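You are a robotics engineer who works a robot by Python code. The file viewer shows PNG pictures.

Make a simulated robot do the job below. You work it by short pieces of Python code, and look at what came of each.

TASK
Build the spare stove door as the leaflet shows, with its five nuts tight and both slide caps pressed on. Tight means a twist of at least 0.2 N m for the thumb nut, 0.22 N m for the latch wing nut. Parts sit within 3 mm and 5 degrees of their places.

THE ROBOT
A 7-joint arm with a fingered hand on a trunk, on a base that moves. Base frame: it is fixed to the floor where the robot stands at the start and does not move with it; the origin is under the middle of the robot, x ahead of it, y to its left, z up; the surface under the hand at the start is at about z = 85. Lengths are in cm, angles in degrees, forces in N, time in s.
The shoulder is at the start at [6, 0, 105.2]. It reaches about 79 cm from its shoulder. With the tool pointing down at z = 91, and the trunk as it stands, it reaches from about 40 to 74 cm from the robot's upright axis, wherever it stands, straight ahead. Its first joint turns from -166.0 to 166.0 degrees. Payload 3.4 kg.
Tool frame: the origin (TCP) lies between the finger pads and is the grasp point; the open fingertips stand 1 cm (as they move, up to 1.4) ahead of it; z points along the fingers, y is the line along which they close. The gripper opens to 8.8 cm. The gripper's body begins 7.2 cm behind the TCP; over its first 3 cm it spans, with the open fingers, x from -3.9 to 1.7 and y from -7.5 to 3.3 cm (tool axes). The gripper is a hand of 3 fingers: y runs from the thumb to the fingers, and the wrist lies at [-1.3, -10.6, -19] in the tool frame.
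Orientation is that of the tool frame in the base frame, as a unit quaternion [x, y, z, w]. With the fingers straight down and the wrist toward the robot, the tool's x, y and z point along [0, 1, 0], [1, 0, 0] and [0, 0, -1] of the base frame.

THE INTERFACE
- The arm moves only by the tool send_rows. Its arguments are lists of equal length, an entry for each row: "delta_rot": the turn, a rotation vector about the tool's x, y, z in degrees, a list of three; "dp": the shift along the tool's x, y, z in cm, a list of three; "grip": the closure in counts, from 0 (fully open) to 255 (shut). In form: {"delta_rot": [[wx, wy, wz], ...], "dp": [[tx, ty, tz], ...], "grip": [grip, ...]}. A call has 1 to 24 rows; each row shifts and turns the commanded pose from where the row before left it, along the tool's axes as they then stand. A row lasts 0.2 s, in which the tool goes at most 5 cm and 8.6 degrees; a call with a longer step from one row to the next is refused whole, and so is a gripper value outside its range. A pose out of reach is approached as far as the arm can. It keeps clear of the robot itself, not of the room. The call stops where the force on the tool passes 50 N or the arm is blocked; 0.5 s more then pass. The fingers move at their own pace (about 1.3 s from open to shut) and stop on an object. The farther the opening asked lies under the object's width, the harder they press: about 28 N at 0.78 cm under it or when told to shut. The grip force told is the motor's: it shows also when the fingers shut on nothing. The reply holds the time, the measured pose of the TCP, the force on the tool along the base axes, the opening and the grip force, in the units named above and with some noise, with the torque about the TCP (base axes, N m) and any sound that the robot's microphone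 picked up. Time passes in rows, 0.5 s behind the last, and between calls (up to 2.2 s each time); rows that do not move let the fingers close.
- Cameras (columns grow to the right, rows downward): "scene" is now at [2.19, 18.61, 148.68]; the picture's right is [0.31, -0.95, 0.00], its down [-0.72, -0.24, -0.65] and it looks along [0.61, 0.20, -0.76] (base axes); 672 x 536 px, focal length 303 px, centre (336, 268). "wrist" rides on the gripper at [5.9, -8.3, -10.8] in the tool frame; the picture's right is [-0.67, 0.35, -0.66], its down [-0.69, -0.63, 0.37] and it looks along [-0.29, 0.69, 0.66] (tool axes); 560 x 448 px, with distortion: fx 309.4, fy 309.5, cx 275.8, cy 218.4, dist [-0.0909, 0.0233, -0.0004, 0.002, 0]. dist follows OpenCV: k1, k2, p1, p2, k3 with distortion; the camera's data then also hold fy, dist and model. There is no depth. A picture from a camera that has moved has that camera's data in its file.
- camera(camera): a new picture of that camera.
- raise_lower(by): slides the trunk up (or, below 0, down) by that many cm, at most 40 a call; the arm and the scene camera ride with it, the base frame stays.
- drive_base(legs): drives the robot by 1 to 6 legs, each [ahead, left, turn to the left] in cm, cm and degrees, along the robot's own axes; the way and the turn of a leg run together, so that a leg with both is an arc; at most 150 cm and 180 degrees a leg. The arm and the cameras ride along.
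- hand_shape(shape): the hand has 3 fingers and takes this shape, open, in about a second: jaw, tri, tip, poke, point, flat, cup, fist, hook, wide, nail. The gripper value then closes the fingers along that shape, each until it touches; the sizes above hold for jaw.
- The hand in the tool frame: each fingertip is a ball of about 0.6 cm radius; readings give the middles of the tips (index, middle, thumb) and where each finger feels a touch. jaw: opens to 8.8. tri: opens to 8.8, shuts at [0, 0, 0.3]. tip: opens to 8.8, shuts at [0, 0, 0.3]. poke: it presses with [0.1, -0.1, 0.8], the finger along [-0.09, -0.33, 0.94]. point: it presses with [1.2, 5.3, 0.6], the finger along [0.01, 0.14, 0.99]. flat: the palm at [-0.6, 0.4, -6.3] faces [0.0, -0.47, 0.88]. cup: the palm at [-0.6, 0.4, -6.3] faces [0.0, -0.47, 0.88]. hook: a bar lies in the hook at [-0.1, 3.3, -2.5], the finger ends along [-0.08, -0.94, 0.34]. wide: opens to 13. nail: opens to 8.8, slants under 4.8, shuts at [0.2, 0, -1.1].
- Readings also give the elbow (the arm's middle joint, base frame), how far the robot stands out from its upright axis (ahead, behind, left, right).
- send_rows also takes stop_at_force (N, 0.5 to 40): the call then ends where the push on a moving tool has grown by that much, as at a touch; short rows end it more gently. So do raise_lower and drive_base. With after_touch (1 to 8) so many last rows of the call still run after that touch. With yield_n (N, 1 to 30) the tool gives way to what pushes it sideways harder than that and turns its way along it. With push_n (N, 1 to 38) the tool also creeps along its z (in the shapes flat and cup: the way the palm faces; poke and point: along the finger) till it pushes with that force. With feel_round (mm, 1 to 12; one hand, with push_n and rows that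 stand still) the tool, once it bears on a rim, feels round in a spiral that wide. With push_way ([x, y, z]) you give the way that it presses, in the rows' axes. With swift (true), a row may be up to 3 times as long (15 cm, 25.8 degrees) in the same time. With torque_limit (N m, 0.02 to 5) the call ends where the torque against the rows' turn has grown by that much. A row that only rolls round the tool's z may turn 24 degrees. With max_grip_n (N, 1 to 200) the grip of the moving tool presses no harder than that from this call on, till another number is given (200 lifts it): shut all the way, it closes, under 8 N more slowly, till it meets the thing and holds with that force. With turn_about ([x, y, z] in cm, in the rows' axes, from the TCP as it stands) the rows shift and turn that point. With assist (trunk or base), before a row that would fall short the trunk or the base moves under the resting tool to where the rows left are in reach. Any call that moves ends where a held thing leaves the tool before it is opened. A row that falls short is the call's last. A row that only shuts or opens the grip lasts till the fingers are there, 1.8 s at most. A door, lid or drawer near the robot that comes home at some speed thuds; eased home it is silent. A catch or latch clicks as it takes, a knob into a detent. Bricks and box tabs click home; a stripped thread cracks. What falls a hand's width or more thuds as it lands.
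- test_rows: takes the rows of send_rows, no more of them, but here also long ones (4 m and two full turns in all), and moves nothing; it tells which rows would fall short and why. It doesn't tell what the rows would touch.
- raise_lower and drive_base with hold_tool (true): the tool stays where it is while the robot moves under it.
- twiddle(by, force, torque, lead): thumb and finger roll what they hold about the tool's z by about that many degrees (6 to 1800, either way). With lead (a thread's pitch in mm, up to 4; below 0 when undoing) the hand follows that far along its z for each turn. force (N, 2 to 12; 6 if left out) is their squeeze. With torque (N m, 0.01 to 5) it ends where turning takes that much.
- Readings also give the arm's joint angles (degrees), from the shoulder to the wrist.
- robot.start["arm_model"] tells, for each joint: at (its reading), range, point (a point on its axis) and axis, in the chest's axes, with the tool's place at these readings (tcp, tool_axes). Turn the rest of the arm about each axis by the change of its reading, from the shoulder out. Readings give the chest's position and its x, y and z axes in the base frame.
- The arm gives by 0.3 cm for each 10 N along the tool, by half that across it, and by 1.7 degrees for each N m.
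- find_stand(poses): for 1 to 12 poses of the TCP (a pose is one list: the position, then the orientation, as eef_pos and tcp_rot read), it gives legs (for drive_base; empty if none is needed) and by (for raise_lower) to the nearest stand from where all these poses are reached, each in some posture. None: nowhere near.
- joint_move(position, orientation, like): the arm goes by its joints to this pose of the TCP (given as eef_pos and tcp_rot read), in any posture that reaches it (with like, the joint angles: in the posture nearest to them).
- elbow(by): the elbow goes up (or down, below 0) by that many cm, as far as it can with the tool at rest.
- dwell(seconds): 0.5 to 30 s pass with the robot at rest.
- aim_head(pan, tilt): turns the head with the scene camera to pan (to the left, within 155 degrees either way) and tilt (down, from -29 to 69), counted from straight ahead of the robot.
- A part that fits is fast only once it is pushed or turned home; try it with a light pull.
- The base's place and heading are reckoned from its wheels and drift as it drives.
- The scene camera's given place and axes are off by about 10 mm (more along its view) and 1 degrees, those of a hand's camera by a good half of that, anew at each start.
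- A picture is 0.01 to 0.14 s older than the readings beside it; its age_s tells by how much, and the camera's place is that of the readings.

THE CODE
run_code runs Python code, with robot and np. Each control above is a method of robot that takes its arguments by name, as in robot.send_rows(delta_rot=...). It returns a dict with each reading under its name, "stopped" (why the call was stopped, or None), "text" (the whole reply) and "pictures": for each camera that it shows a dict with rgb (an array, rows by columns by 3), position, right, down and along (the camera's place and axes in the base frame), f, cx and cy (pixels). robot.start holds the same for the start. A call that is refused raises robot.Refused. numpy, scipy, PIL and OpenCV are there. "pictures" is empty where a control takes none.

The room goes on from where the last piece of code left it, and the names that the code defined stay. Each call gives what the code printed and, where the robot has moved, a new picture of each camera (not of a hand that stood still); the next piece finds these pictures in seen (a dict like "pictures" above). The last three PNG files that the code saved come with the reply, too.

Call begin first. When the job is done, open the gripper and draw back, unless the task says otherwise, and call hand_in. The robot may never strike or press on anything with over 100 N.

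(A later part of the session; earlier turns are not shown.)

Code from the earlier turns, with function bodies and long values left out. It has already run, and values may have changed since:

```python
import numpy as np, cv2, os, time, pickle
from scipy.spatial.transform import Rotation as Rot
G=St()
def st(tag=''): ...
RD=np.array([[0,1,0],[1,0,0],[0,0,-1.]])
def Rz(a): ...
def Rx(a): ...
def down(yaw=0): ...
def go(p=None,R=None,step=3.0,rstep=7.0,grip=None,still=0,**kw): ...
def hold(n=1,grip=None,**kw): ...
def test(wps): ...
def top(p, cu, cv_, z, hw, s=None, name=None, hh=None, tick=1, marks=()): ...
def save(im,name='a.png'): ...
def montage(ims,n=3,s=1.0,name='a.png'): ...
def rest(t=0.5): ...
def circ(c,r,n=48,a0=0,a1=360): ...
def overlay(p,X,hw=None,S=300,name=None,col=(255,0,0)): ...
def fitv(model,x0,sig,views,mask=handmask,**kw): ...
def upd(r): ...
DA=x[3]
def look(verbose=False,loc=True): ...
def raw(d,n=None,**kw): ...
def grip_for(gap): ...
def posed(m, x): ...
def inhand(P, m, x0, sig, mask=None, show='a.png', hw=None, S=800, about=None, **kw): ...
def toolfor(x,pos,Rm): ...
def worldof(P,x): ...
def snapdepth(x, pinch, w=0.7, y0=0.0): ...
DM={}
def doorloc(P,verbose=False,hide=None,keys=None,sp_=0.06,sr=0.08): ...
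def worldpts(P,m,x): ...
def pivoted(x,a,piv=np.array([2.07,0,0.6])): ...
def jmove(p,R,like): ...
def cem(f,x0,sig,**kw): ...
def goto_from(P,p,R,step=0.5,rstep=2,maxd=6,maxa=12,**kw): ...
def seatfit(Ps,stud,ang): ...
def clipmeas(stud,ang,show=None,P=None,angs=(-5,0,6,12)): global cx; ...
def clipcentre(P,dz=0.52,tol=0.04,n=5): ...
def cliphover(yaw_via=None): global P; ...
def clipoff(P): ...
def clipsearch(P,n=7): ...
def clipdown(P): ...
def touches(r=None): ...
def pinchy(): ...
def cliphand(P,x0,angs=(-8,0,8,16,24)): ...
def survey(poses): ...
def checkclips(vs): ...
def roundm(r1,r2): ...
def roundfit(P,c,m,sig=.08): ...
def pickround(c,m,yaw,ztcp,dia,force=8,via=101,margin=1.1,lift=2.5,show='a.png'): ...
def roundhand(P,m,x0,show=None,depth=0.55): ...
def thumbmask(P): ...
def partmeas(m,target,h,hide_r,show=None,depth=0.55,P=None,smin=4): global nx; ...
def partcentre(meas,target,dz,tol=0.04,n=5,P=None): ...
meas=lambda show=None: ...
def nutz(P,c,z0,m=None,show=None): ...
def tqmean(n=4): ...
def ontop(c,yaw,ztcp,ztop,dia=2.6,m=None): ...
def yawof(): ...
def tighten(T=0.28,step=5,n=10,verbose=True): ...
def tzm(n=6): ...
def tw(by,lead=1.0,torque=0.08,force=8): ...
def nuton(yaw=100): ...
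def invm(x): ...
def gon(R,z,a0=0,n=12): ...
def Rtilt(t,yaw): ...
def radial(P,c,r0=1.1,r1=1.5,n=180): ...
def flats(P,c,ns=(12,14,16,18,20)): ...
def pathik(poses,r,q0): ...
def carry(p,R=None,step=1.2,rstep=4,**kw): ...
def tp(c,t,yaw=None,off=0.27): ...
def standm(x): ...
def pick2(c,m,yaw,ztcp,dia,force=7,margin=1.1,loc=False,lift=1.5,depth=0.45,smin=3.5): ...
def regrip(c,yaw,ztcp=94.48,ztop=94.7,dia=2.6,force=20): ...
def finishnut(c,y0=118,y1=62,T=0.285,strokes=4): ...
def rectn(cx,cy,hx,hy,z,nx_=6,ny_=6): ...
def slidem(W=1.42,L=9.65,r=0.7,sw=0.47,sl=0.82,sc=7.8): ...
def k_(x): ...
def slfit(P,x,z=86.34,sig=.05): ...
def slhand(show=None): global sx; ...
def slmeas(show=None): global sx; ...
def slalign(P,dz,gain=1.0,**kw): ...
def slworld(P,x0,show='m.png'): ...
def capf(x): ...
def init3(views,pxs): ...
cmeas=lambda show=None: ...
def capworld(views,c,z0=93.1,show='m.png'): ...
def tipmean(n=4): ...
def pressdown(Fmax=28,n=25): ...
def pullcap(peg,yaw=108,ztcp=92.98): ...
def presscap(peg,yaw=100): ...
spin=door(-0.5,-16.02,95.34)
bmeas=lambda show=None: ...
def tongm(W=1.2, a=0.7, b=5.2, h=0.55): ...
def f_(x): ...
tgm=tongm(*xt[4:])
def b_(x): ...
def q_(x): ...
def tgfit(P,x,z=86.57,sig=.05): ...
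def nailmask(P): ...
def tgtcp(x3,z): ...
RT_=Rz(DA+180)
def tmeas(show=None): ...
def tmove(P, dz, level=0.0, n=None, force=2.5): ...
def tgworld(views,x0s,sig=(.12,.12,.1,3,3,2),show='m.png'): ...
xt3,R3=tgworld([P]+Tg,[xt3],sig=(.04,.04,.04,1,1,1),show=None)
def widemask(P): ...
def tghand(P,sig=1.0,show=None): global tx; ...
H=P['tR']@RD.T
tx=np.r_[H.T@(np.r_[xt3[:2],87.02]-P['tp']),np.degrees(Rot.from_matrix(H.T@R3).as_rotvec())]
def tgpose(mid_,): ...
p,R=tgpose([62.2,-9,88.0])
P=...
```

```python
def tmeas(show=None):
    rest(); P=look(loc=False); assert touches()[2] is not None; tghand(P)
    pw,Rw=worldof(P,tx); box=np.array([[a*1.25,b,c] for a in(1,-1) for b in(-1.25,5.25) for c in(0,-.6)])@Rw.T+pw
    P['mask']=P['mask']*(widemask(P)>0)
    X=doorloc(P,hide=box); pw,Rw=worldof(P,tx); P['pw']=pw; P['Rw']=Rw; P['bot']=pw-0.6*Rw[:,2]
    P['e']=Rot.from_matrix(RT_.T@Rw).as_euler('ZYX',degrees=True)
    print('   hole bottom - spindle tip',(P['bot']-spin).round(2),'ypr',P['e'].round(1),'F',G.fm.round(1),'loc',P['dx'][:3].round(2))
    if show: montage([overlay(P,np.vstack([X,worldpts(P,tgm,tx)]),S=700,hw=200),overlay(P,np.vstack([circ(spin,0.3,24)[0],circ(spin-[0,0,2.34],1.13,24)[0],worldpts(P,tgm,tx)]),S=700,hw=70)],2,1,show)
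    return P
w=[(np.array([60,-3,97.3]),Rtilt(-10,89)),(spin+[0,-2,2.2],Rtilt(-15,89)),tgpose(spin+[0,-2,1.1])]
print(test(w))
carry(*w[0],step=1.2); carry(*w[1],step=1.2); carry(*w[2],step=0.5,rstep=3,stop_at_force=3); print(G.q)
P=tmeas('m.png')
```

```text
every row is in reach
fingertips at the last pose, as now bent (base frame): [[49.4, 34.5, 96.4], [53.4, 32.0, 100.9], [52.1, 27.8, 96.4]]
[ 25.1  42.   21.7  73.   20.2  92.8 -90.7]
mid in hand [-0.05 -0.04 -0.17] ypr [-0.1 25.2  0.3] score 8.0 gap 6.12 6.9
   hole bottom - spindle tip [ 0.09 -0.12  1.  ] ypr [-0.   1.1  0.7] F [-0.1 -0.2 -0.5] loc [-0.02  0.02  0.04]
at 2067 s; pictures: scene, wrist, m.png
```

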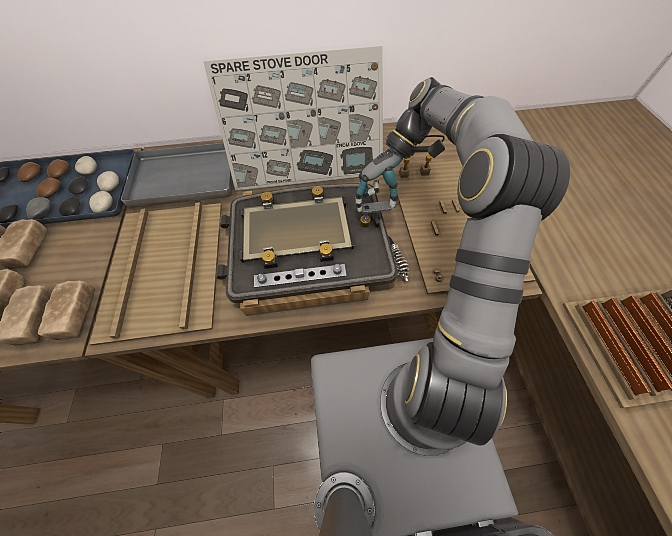

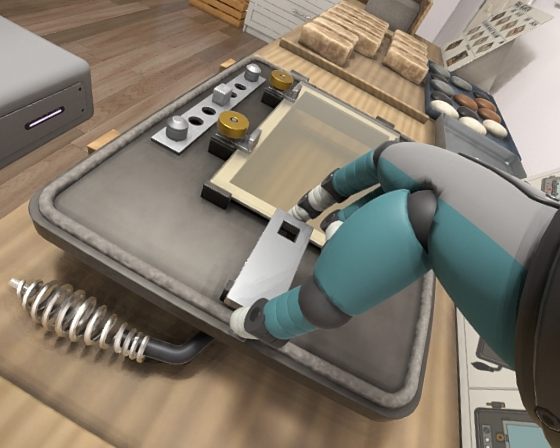

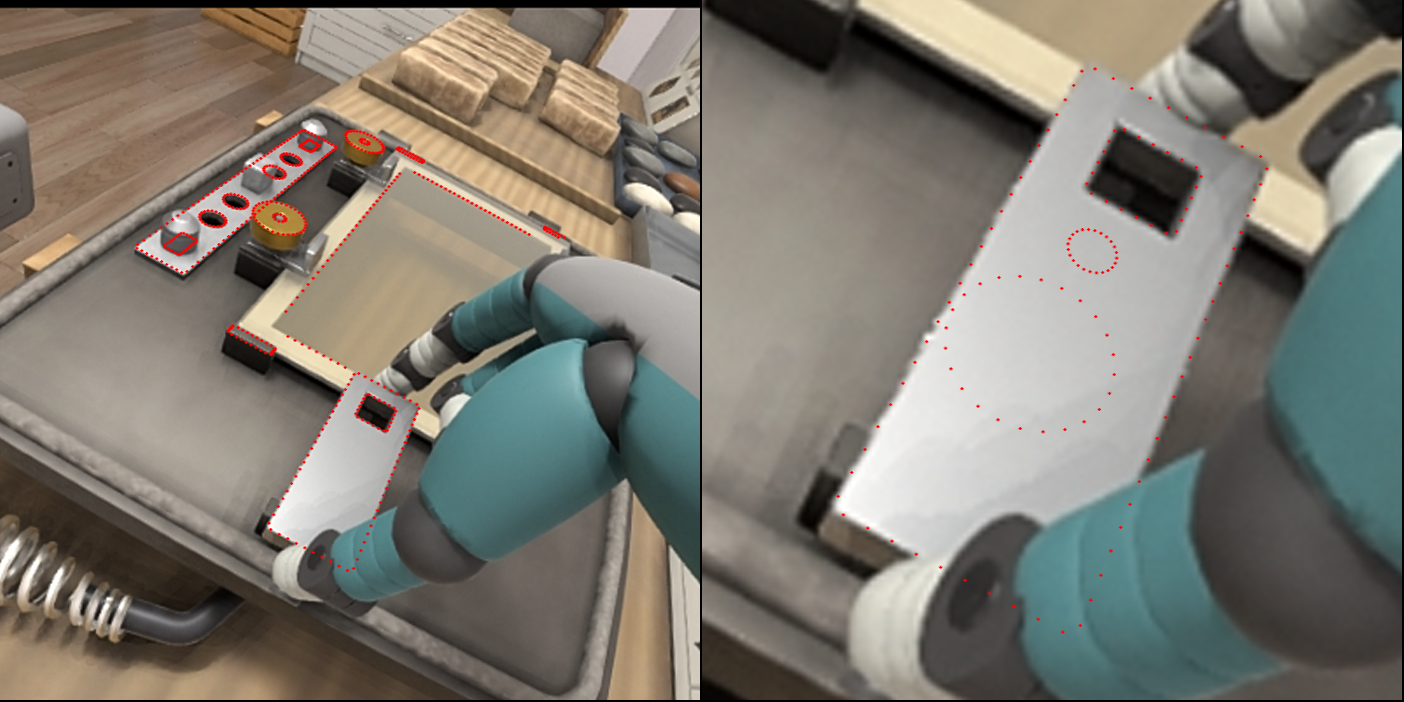

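```python
tmove(P,0.2); P=tmeas()
if np.abs((P['bot']-spin)[:2]).max()>0.1: tmove(P,0.15); P=tmeas()
tmove(P,-0.7); st(); P=tmeas()
if P['bot'][2]-spin[2]<-0.5:
    tmove(P,-1.6); st(); P=tmeas('m.png')
```

```text
mid in hand [-0.05 -0.03 -0.18] ypr [-0.2 23.2  0.2] score 8.0 gap 6.12 6.4
   hole bottom - spindle tip [-0.02 -0.    0.18] ypr [-0.1 -0.9  0.6] F [ 0.1  0.  -0.8] loc [0.01 0.03 0.05]
 p [58.96 10.08 95.15] yaw 89.3 tilt 24.0 F [ 0.1  0.2 -1.4] T [0.02 0.01 0.  ] gap 6.12 gf 7.4 stop: None touch: [[-0.06, 3.19, 0.36], -, [0.04, -3.19, 0.27]]
mid in hand [-0.08 -0.02 -0.16] ypr [-0.1 22.8  0.2] score 8.4 gap 6.12 7.0
   hole bottom - spindle tip [ 0.02 -0.02 -0.63] ypr [-0.1 -1.2  0.6] F [ 0.4 -0.1 -0.8] loc [ 0.   -0.02  0.05]
 p [59.07 10.3  94.04] yaw 89.8 tilt 24.0 F [-0.  -0.3 -1.5] T [ 0.02 -0.01  0.03] gap 6.12 gf 6.5 stop: None touch: [[-0.09, 3.18, 0.35], -, [-0.08, -3.22, 0.31]]
mid in hand [-0.06 -0.03 -0.18] ypr [-0.1 22.9  0.3] score 8.1 gap 6.12 6.4
   hole bottom - spindle tip [ 0.01  0.04 -1.68] ypr [ 0.4 -1.1  0.7] F [ 0.3 -0.3 -0.6] loc [-0.01 -0.02  0.05]
at 2072 s; pictures: scene, wrist, m.png
```

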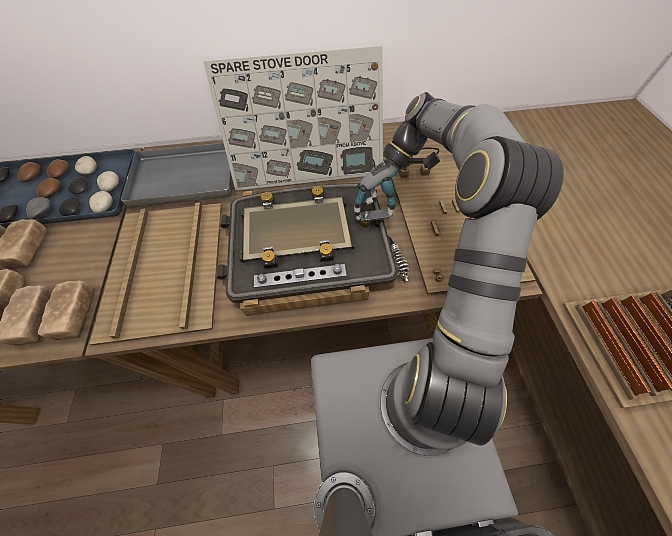

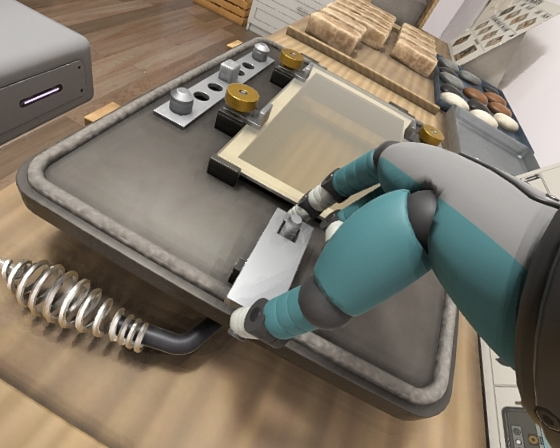

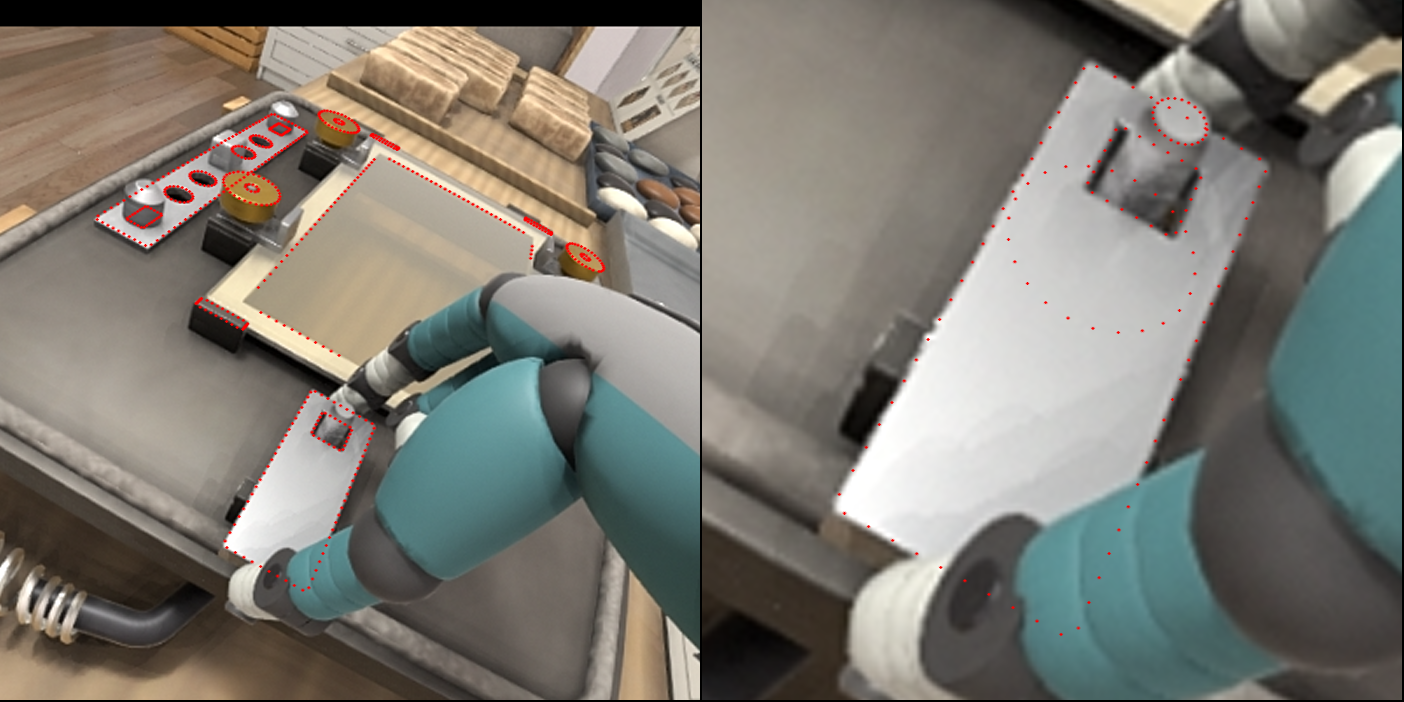

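```python
raw([-0.01,-0.03,-0.75],n=8,stop_at_force=2); st(); P=tmeas('m.png')
```

```text
p [59.05 10.1  93.39] yaw 89.8 tilt 24.1 F [ 0.1 -0.9  0.2] T [-0.03  0.02 -0.01] gap 5.87 gf 6.8 stop: stopped in row 8: the force on the tool changed by as much as was asked; the commanded pose now lies on the row's line, as far along as the tool got touch: [[-0.01, 3.16, 0.34], -, [-0.04, -3.3, 0.35]] | stopped in row 8: the force on the tool changed by as much as was asked; the commanded pose now lies on the row's line, as far along as the tool got
mid in hand [-0.1   0.03 -0.11] ypr [-0.5 31.8 -0.8] score 7.8 gap 5.87 7.3
   hole bottom - spindle tip [ 0.04 -0.01 -2.16] ypr [ 0.2  7.8 -0.3] F [ 0.2 -1.5 -0.4] loc [-0.02  0.01  0.07]
at 2075 s; pictures: scene, wrist, m.png
```

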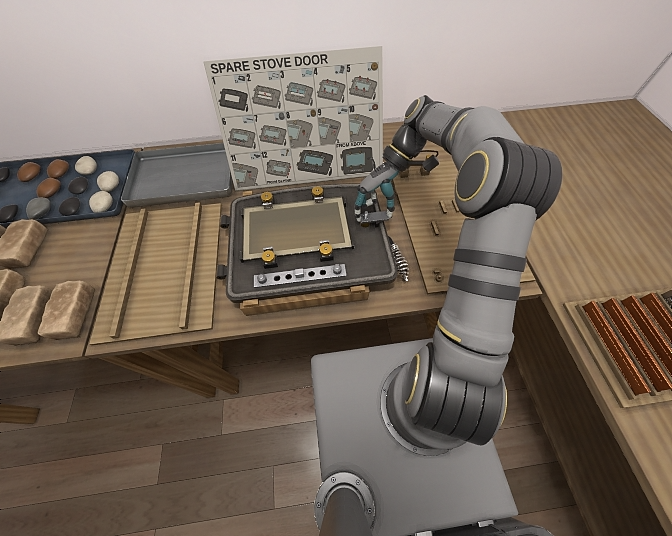

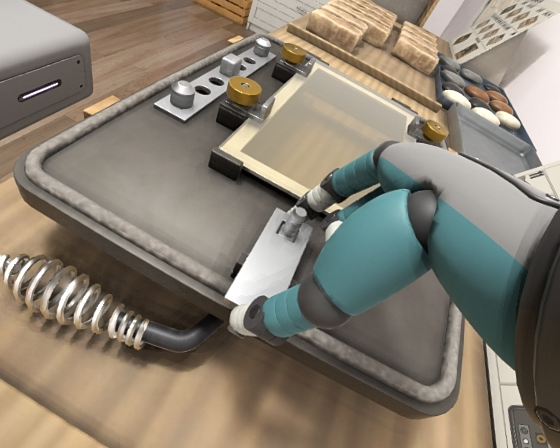

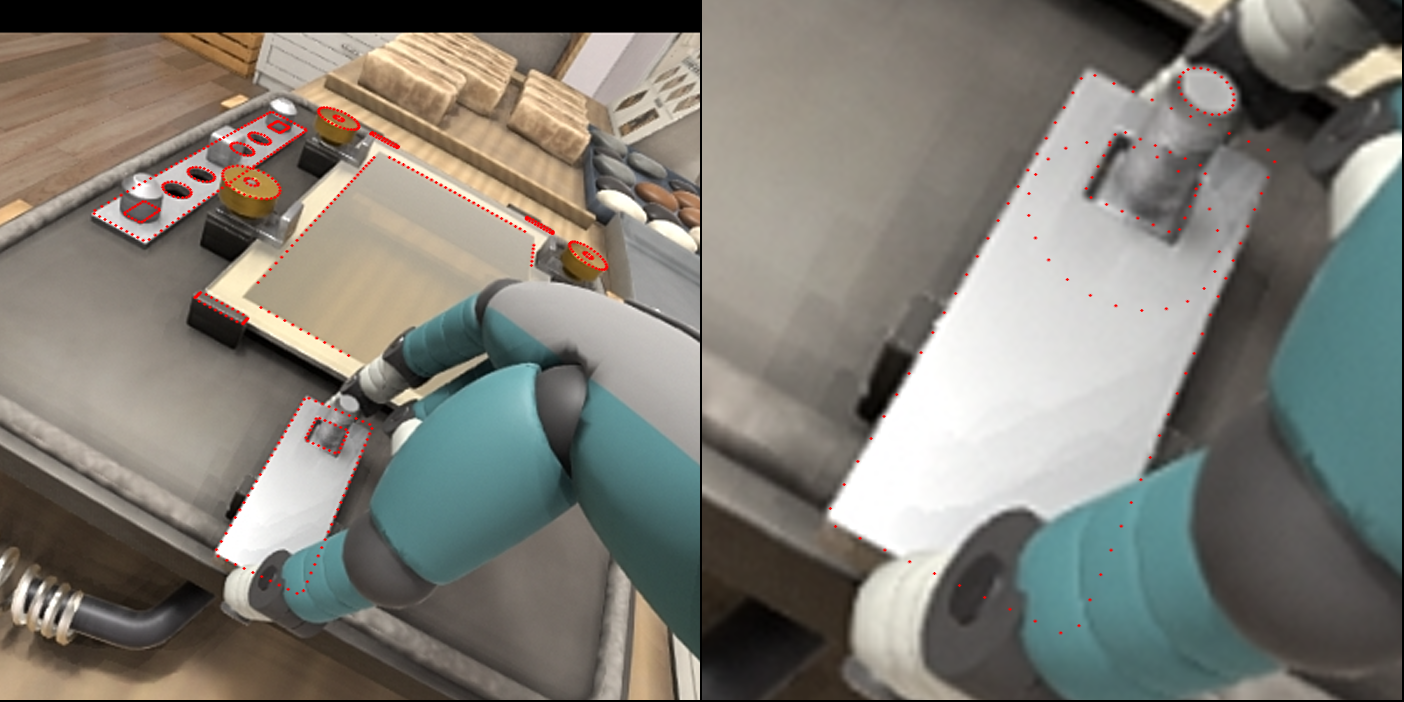

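```python
raw([0,-0.03,-0.25],n=4,stop_at_force=3); st(); P=tmeas()
hold(2,grip=grip_for(7.3)); st(); raw([0,0,4.5],n=6,stop_at_force=3); assert not G.r['stopped']
go(spin+[1,-2,5],down(60)); hold(2,grip=grip_for(3.3))
Tg=survey([(spin+[2,-2,5],60),(spin+[3,-2,5],0)])
for p in Tg: doorloc(p)
xt4,R4=tgworld(Tg,[np.r_[spin[:2],93.6,0,ry,DA+180] for ry in (0,6)],sig=(.05,.05,.06,1.5,2,1.5)); print(xt4[:3]-spin)
```

```text
p [59.06 10.08 93.36] yaw 89.8 tilt 24.0 F [ 0.9 -0.   0.6] T [-0.02 -0.    0.  ] gap 5.86 gf 6.9 stop: stopped in row 4: the force on the tool changed by as much as was asked; the commanded pose now lies on the row's line, as far along as the tool got touch: [[-0.01, 3.13, 0.3], -, [0.14, -3.18, 0.28]] | stopped in row 4: the force on the tool changed by as much as was asked; the commanded pose now lies on the row's line, as far along as the tool got
mid in hand [-0.07  0.02 -0.19] ypr [-0.1 23.5  0.3] score 7.8 gap 5.87 7.6
   hole bottom - spindle tip [-0.04 -0.   -2.29] ypr [ 0.4 -0.5  0.7] F [ 0.  -0.9  1. ] loc [-0.02  0.01  0.07]
 p [59.05 10.1  93.35] yaw 89.8 tilt 24.0 F [0.4 0.  0.6] T [-0.01  0.    0.02] gap 7.34 gf 0.0 stop: None mean force: [-0.03, -0.33, 0.23]
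tongue xyz [58.94 12.08 93.56] rx ry rz [  0.    2.4 179.7] score 7.4
[-0.02   0.061 -1.776]
at 2088 s; pictures: scene, wrist, m.png
```

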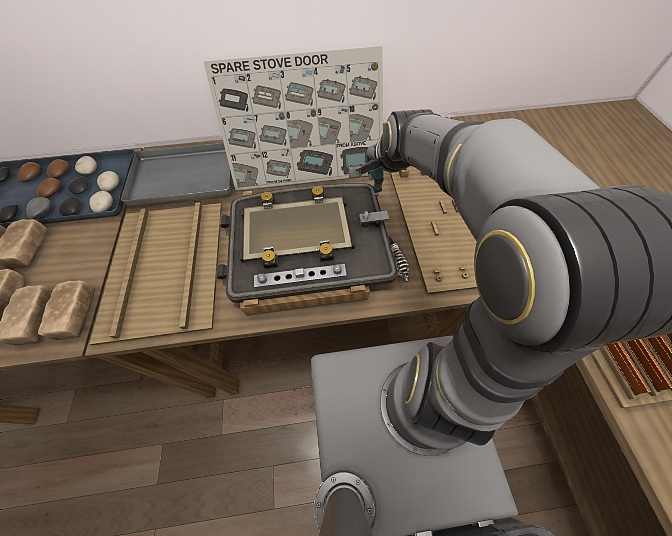

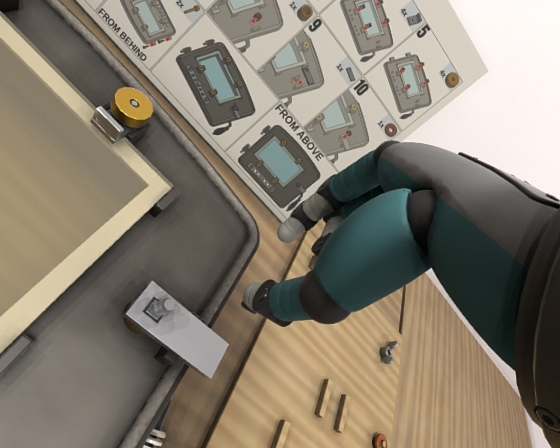

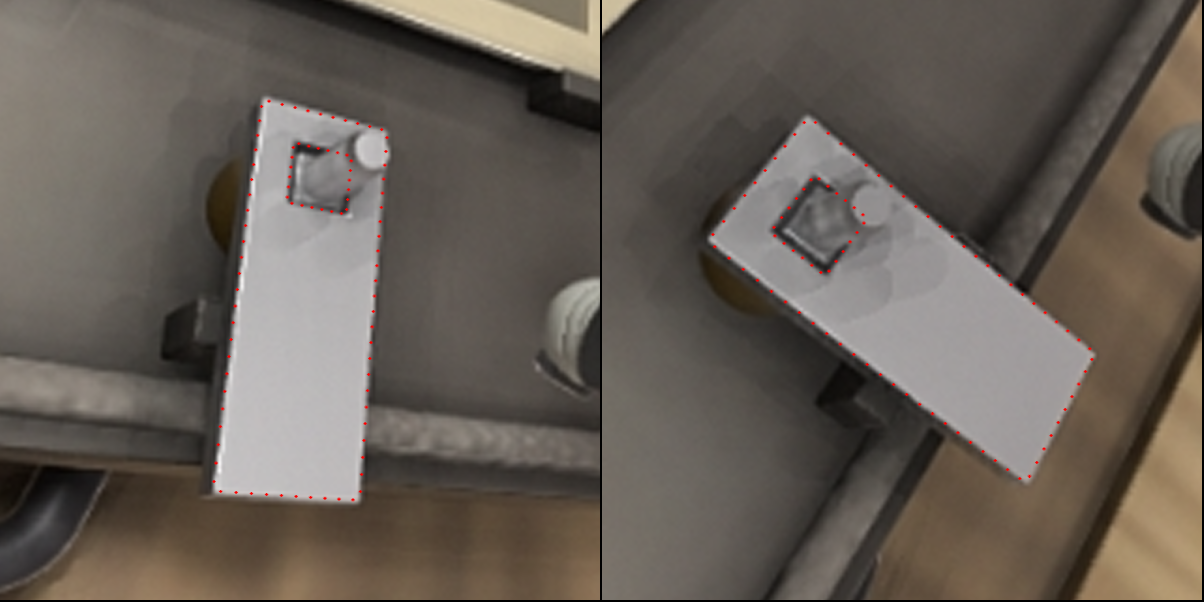

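```python
DM['tongue']=posed(rectn(0,2.0,1.18,3.17,0,10,24),np.r_[58.95,12.06,93.58,0,0,179.6])
cw=np.array([64.68,-21.29,86.93])
Wv=survey([(cw+[1,1,6],0),(cw+[0,0,3],-40)])
go(cw+[0,2,3.5],Rtilt(30,-20)); rest(); Wv.append(look()); print(G.q)
washm=roundm(1.09,0.455)
xw_,s=fitv(lambda x:(washm[0]+x,washm[1]),cw,[.06,.06,.06],Wv,it=10,n=50); print(xw_,s)
montage([overlay(p,np.vstack([washm[0]+xw_,circ(xw_-[0,0,.3],1.09,24)[0]]),S=620,hw=35) for p in Wv],3,1,'m.png')
```

```text
[-10.6  39.4 -43.2 100.2   0.2   9.1  -7.1]
[ 64.569 -21.235  87.101] 4.825340775562421
at 2096 s; pictures: scene, wrist, m.png
```

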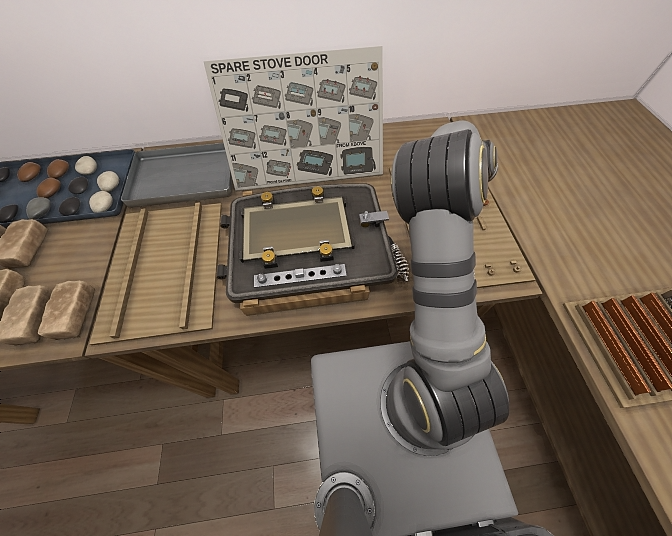

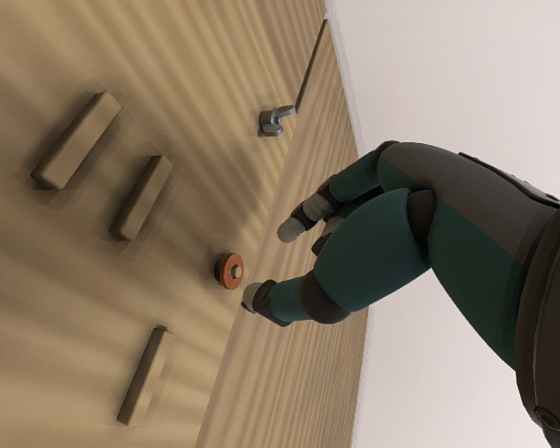

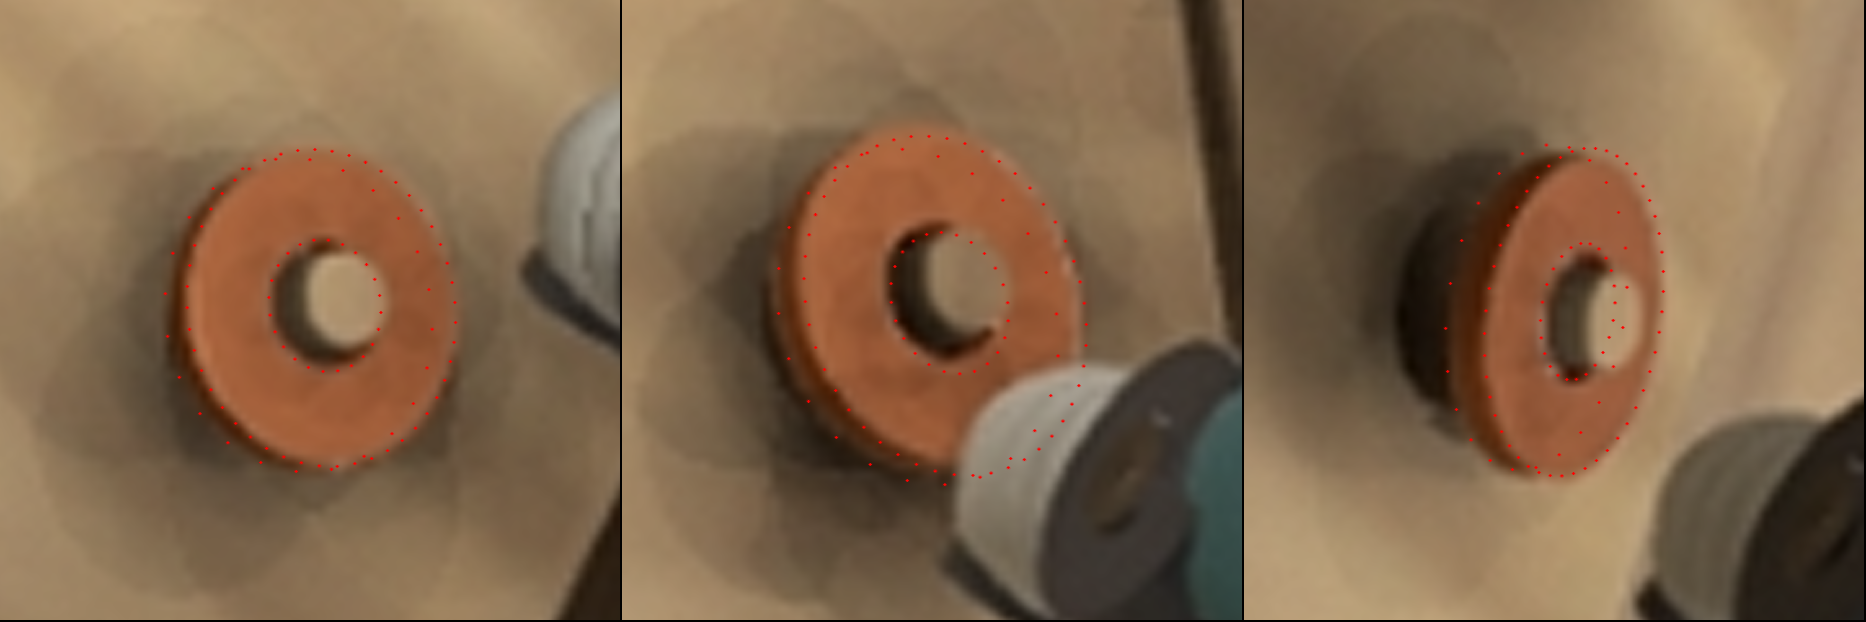

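```python
c=np.array([64.6,-21.25,87.05]); R=down(0); hold(2,grip=grip_for(3.3))
go(c+[0,0,4],R); go(c+[0,0,1.8],R,step=1,stop_at_force=3); rest(); P=look(); c,s=roundfit(P,c,washm); print(c,s,G.q)
goto_from(P,np.r_[c[:2],87.3],R,step=0.5,stop_at_force=2)
raw([0,0,-0.5],n=8,stop_at_force=1.2); rest(); st(); P=look(); print(P['tp'],G.tips)
Q=dict(P);Q['mask']=thumbmask(P); x,s=inhand(Q,washm,[0,0,0.05,0,0,0],[.08,.08,.08,0.3,0.3,0],hw=50,S=700,it=14,n=60,show='m.png'); print(x,s)
```

```text
[ 64.604 -21.234  87.05 ] 4.975593332929094 [ 60.3  43.   25.5  84.7  17.3  29.4 -59.3]
 p [ 64.6  -21.2   86.91] yaw -0.3 tilt 0.4 F [ 0.3 -0.8  0.7] T [ 0.01 -0.    0.03] gap 3.34 gf 0.1 stop: None mean force: [0.16, 0.15, 0.52] | touch: [[0.28, 2.39, 0.96], -, -]
[ 64.607 -21.122  86.96 ] [[ 0.03  2.22  0.31]
 [-0.64 -0.36 -3.92]
 [ 0.06 -2.36  0.2 ]]
[-0.113 -0.032  0.235 -0.348 -0.444  0.   ] 4.347957524188526
at 2104 s; pictures: scene, wrist, m.png
```

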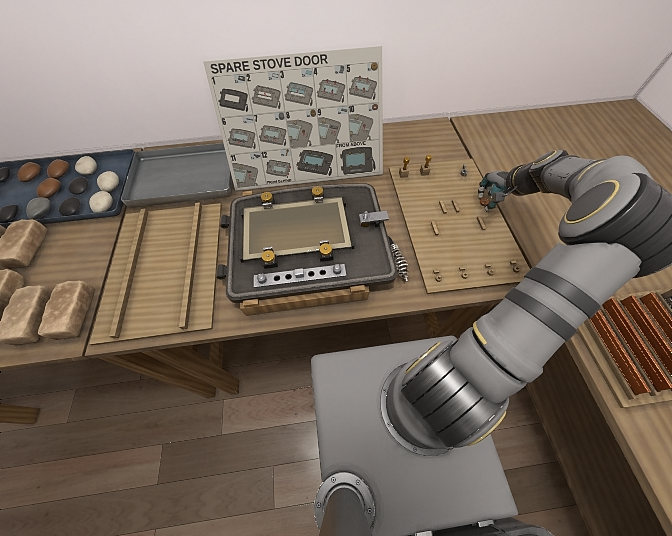

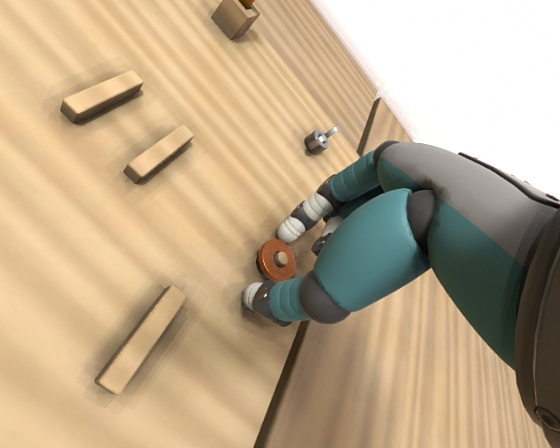

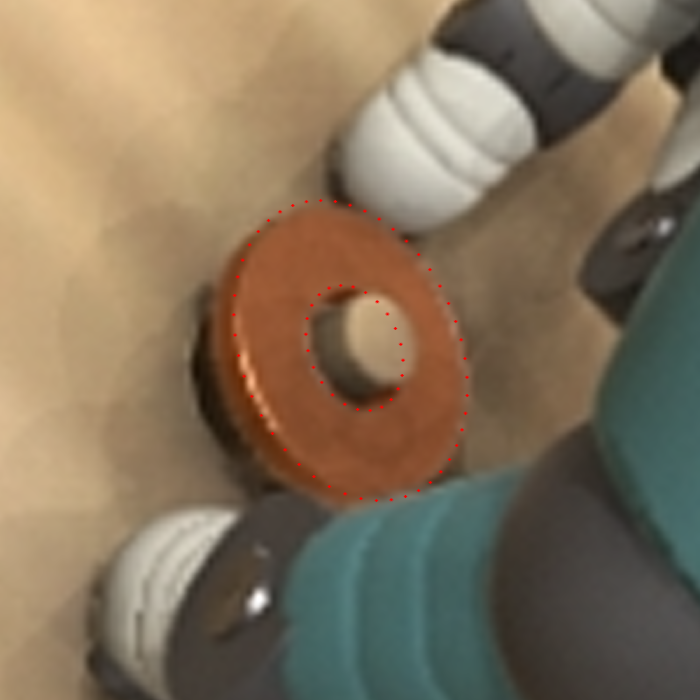

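```python
raw([0,-0.03,0.25],n=2); rest(); st()
hold(1,grip=grip_for(2.6),max_grip_n=4); hold(2,grip=255,max_grip_n=4); rest(); st()
raw([0,0,0.25],n=2); rest(); st(); P=look(loc=False)
nx,s=roundhand(P,washm,[0,0,-0.13,0,0,0],depth=0.12); print(nx,s)
raw([0,0,0.9],n=4); rest(); st(); P=look(loc=False)
nx,s=roundhand(P,washm,nx,show='m.png',depth=0.12); print(nx,s)
```

```text
p [ 64.69 -21.25  87.21] yaw -0.3 tilt 0.4 F [-0.8  0.6 -0.3] T [-0.    0.02  0.01] gap 3.43 gf 0.0 stop: None mean force: [0.26, -0.06, -0.1]
 p [ 64.72 -21.24  87.2 ] yaw -0.3 tilt 0.4 F [1.  1.  0.1] T [-0.05  0.03 -0.02] gap 1.75 gf 3.3 stop: None mean force: [0.58, 1.25, -0.08] | touch: [[-0.01, 1.07, 0.41], -, [-0.16, -1.14, 0.13]]
 p [ 64.75 -21.33  87.27] yaw -0.3 tilt 0.4 F [ 0.8  0.6 -1.1] T [0.03 0.03 0.03] gap 1.73 gf 2.9 stop: None mean force: [0.11, 0.33, -0.64] | touch: [[-0.14, 1.05, 0.4], -, [-0.15, -1.07, 0.14]]
[-0.027 -0.071 -0.206  1.79   5.319  0.   ] 3.6998995133289845
 p [ 64.54 -21.35  87.9 ] yaw -0.3 tilt 0.4 F [-1.4 -0.5  0.9] T [0.   0.01 0.01] gap 0.0 gf 4.1 stop: None mean force: [0.24, 0.16, 0.82] | touch: [[-0.03, 0.48, 0.7], -, [-0.06, -0.18, 0.63]]
[ 0.106 -0.289 -0.267  4.797  4.939  0.   ] 4.0887455986437375
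at 2111 s; pictures: scene, wrist, m.png
```

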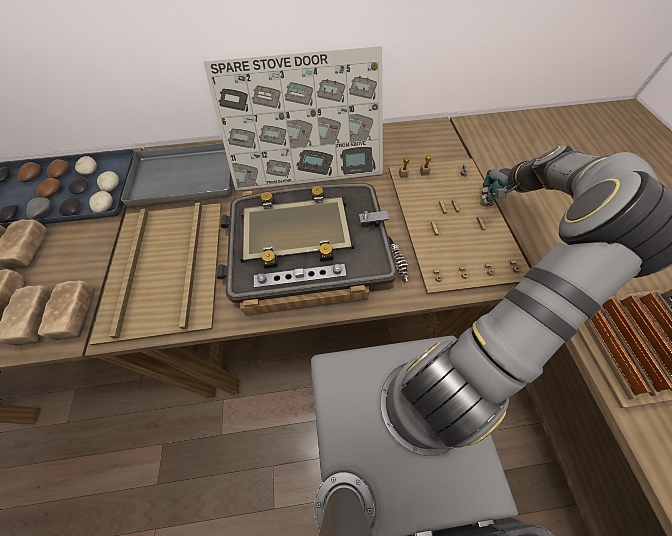

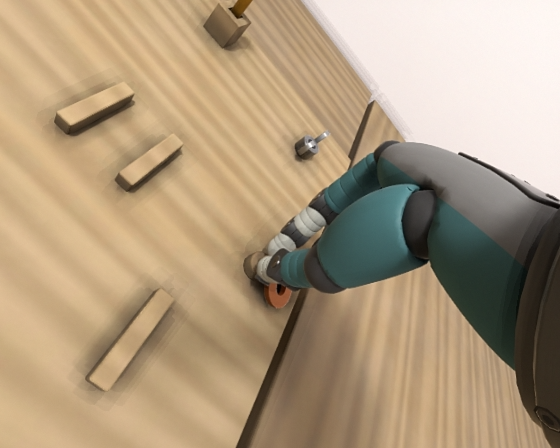

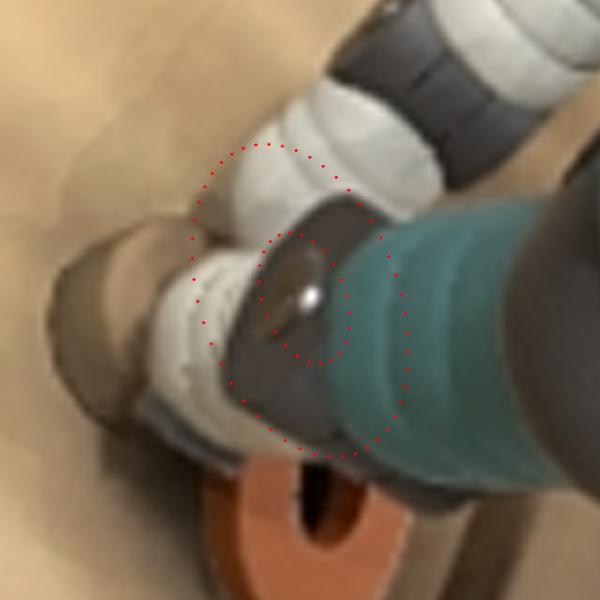

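```python
raw([0,0,4],n=5); hold(1,grip=grip_for(3.3))
Wv=survey([(cw+[3,-2,7],0),(cw+[2,-2,5],40)])
montage([top(p,64,-22.5,86.3,4.5,70,None) for p in Wv],2,1,'m.png')
```

```text
at 2117 s; pictures: scene, wrist, m.png
```

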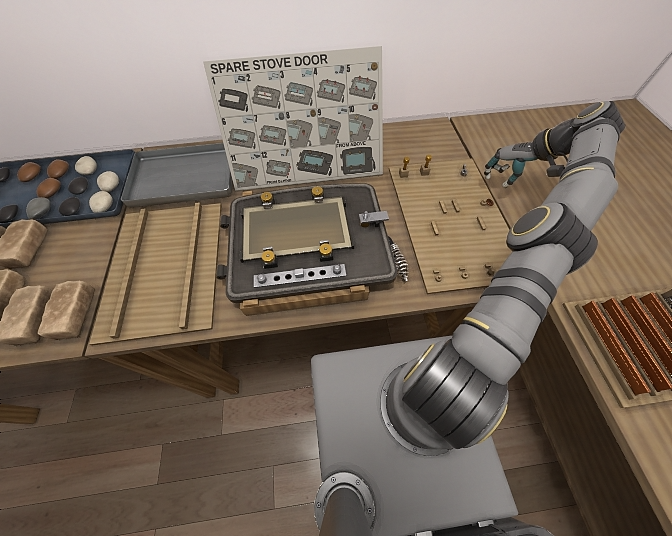

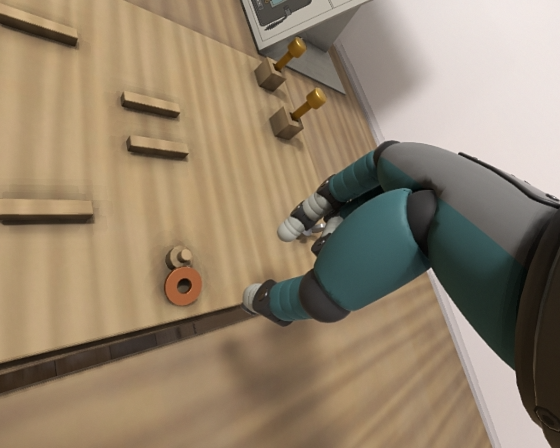

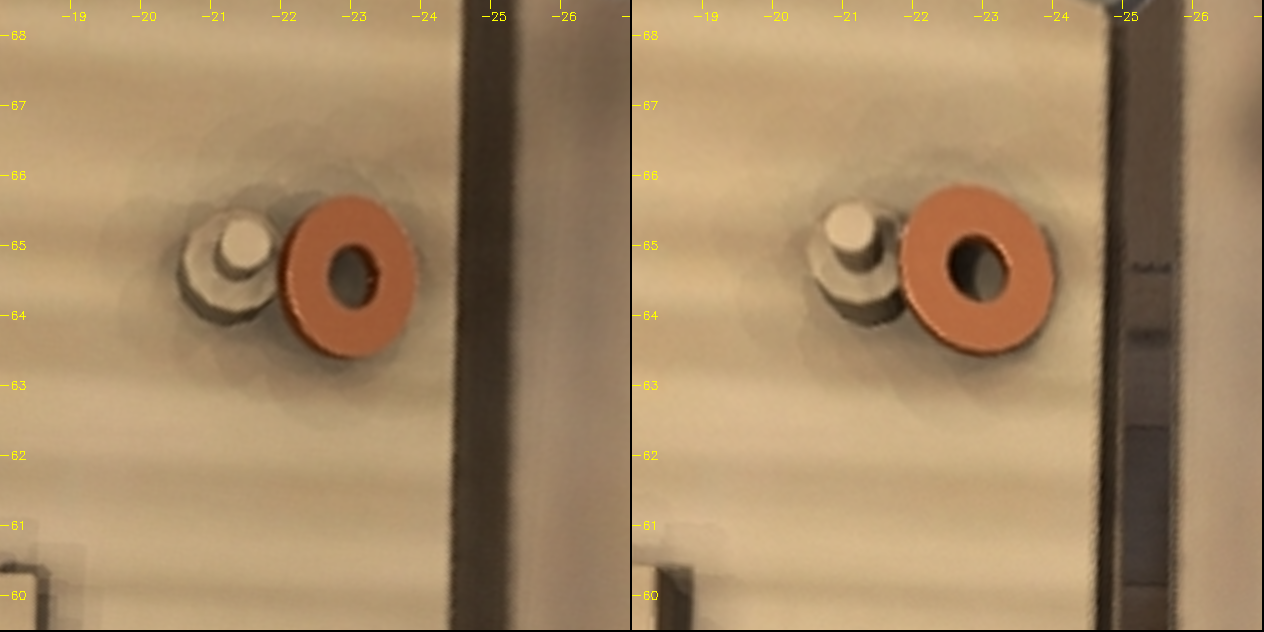

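```python
def washfit(views,x0,sig=(.1,.1,.08,3,3),show='m.png'):
    x,s=fitv(lambda x:posed(washm,np.r_[x,0]),x0,list(sig),views,it=14,n=60); print('washer',x.round(2),round(s,1))
    if show: montage([overlay(p,posed(washm,np.r_[x,0])[0],S=500,hw=35) for p in views],len(views),1,show)
    return x
xa=washfit(Wv,[64.5,-22.85,86.65,22,0])
upd(robot.hand_shape(shape='poke')); G.grip=0; hold(8); tipc=tipmean()[0]; print(tipc)
R=down(0); off=tipc+[0.08,0.1,0]
p=xa[:3]+[0,0,0.6]-R@off
go(p+[0,0,2],R); rest(); P=look(); xa=washfit([P]+Wv,xa,sig=(.04,.04,.04,1,1)); print(G.tips[0])
```

```text
washer [ 64.49 -22.97  86.58  20.14  -5.81] 5.2
[ 0.22 -0.02  0.2 ]
washer [ 64.51 -22.97  86.52  19.74  -7.13] 5.3
[ 0.22 -0.02  0.2 ]
at 2124 s; pictures: scene, wrist, m.png
```

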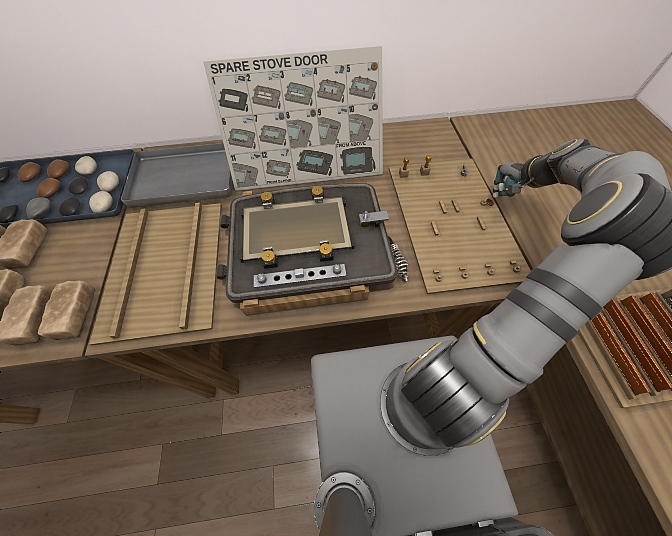

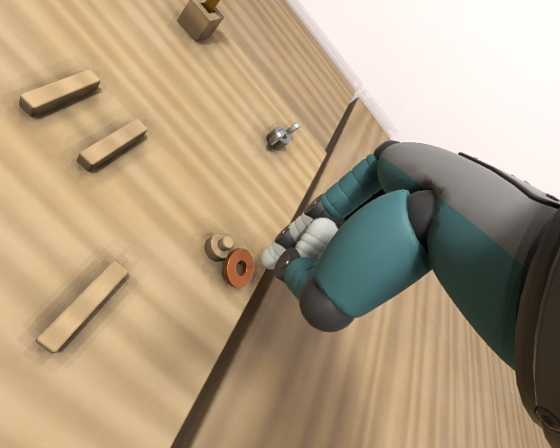

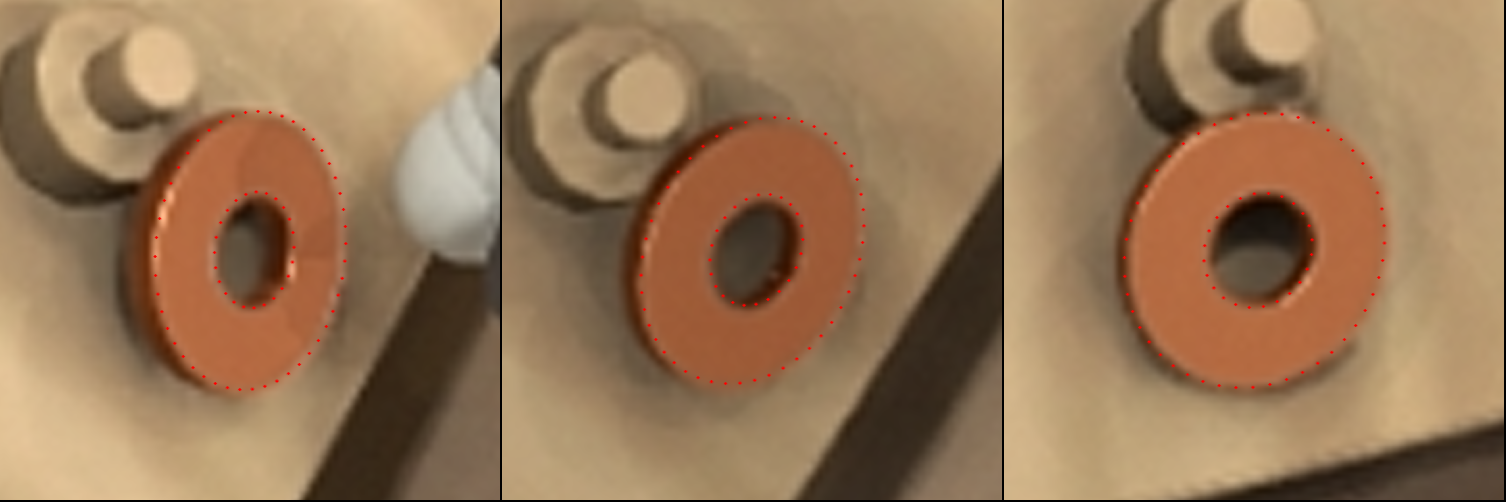

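```python
p=xa[:3]+[-0.04,-0.12,0.6]-R@off
goto_from(P,p+[0,0,0.4],R,step=0.5,stop_at_force=1.5); rest(); P=look(); e=p-P['tp']; print(e); assert np.abs(e[:2]).max()<0.3
raw([e[0],e[1],0],n=1); raw([0,0,-0.8],n=12,stop_at_force=1.2); rest(); st(); P=look()
save(overlay(P,posed(washm,np.r_[xa,0])[0],S=700,hw=55),'m.png')
```

```text
[-0.024 -0.077 -0.344]
 p [ 64.47 -23.5   87.2 ] yaw 0.1 tilt 0.2 F [-0.3 -0.2 -0.4] T [0.01 0.03 0.04] gap 0.0 gf 0.1 stop: None mean force: [-0.39, 0.33, 0.45]
at 2129 s; pictures: scene, wrist, m.png
```

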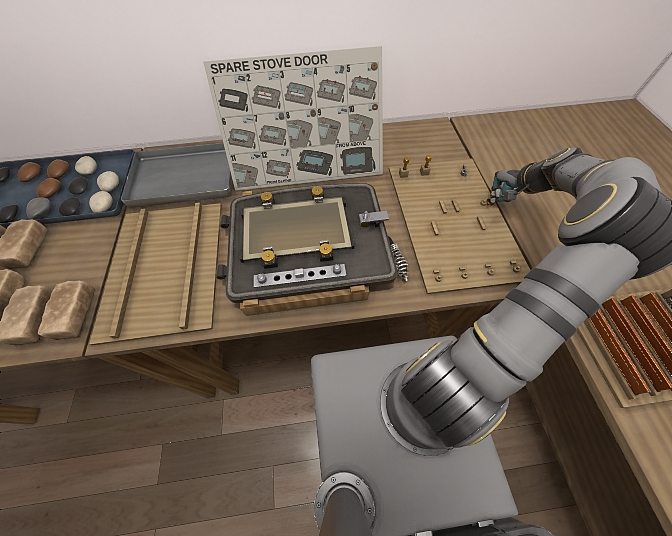

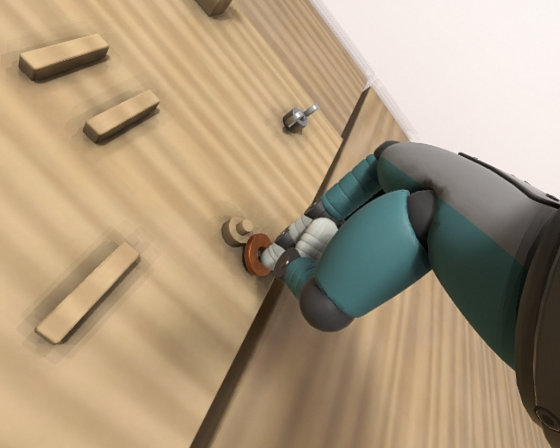

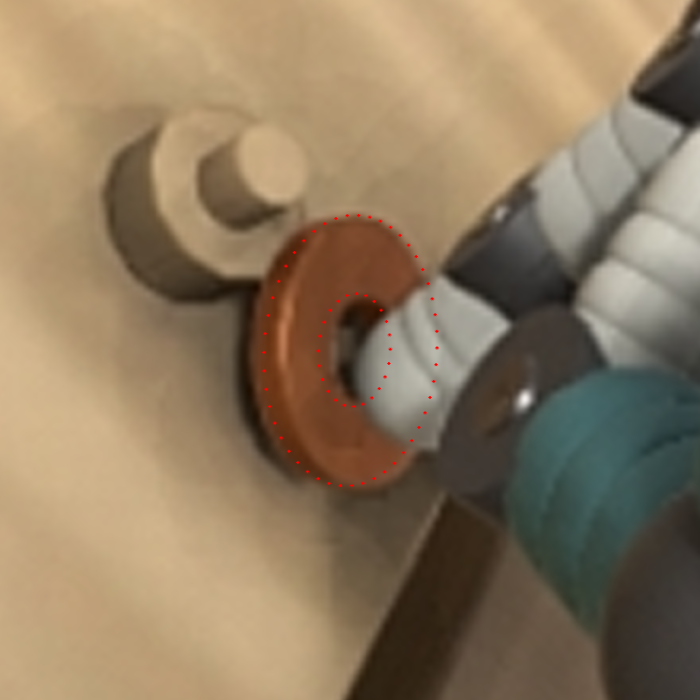

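```python
raw([0,0,-0.4],n=8,stop_at_force=1.2); rest(); st()
P=look(); im1=overlay(P,posed(washm,np.r_[xa,0])[0],S=600,hw=55)
raw([-0.7,0.0,0],n=10,push_n=1.5,push_way=[0,0,1]); st(); rest(); P=look(); im2=overlay(P,posed(washm,np.r_[xa,0])[0],S=600,hw=55)
montage([im1,im2],2,1,'m.png')
```

```text
p [ 64.51 -23.52  87.2 ] yaw 0.1 tilt 0.2 F [0.  0.5 0.9] T [-0.01 -0.01 -0.01] gap 0.0 gf 0.0 stop: None mean force: [-0.66, 0.06, 1.37] | touch: [[0.14, 0.34, 0.89], -, -]
 p [ 63.69 -23.46  87.01] yaw 0.1 tilt 0.3 F [-0.  -0.1  0.7] T [-0.01 -0.01 -0.04] gap 0.0 gf 0.0 stop: None touch: [[0.6, 0.0, 0.8], -, -]
at 2134 s; pictures: scene, wrist, m.png
```

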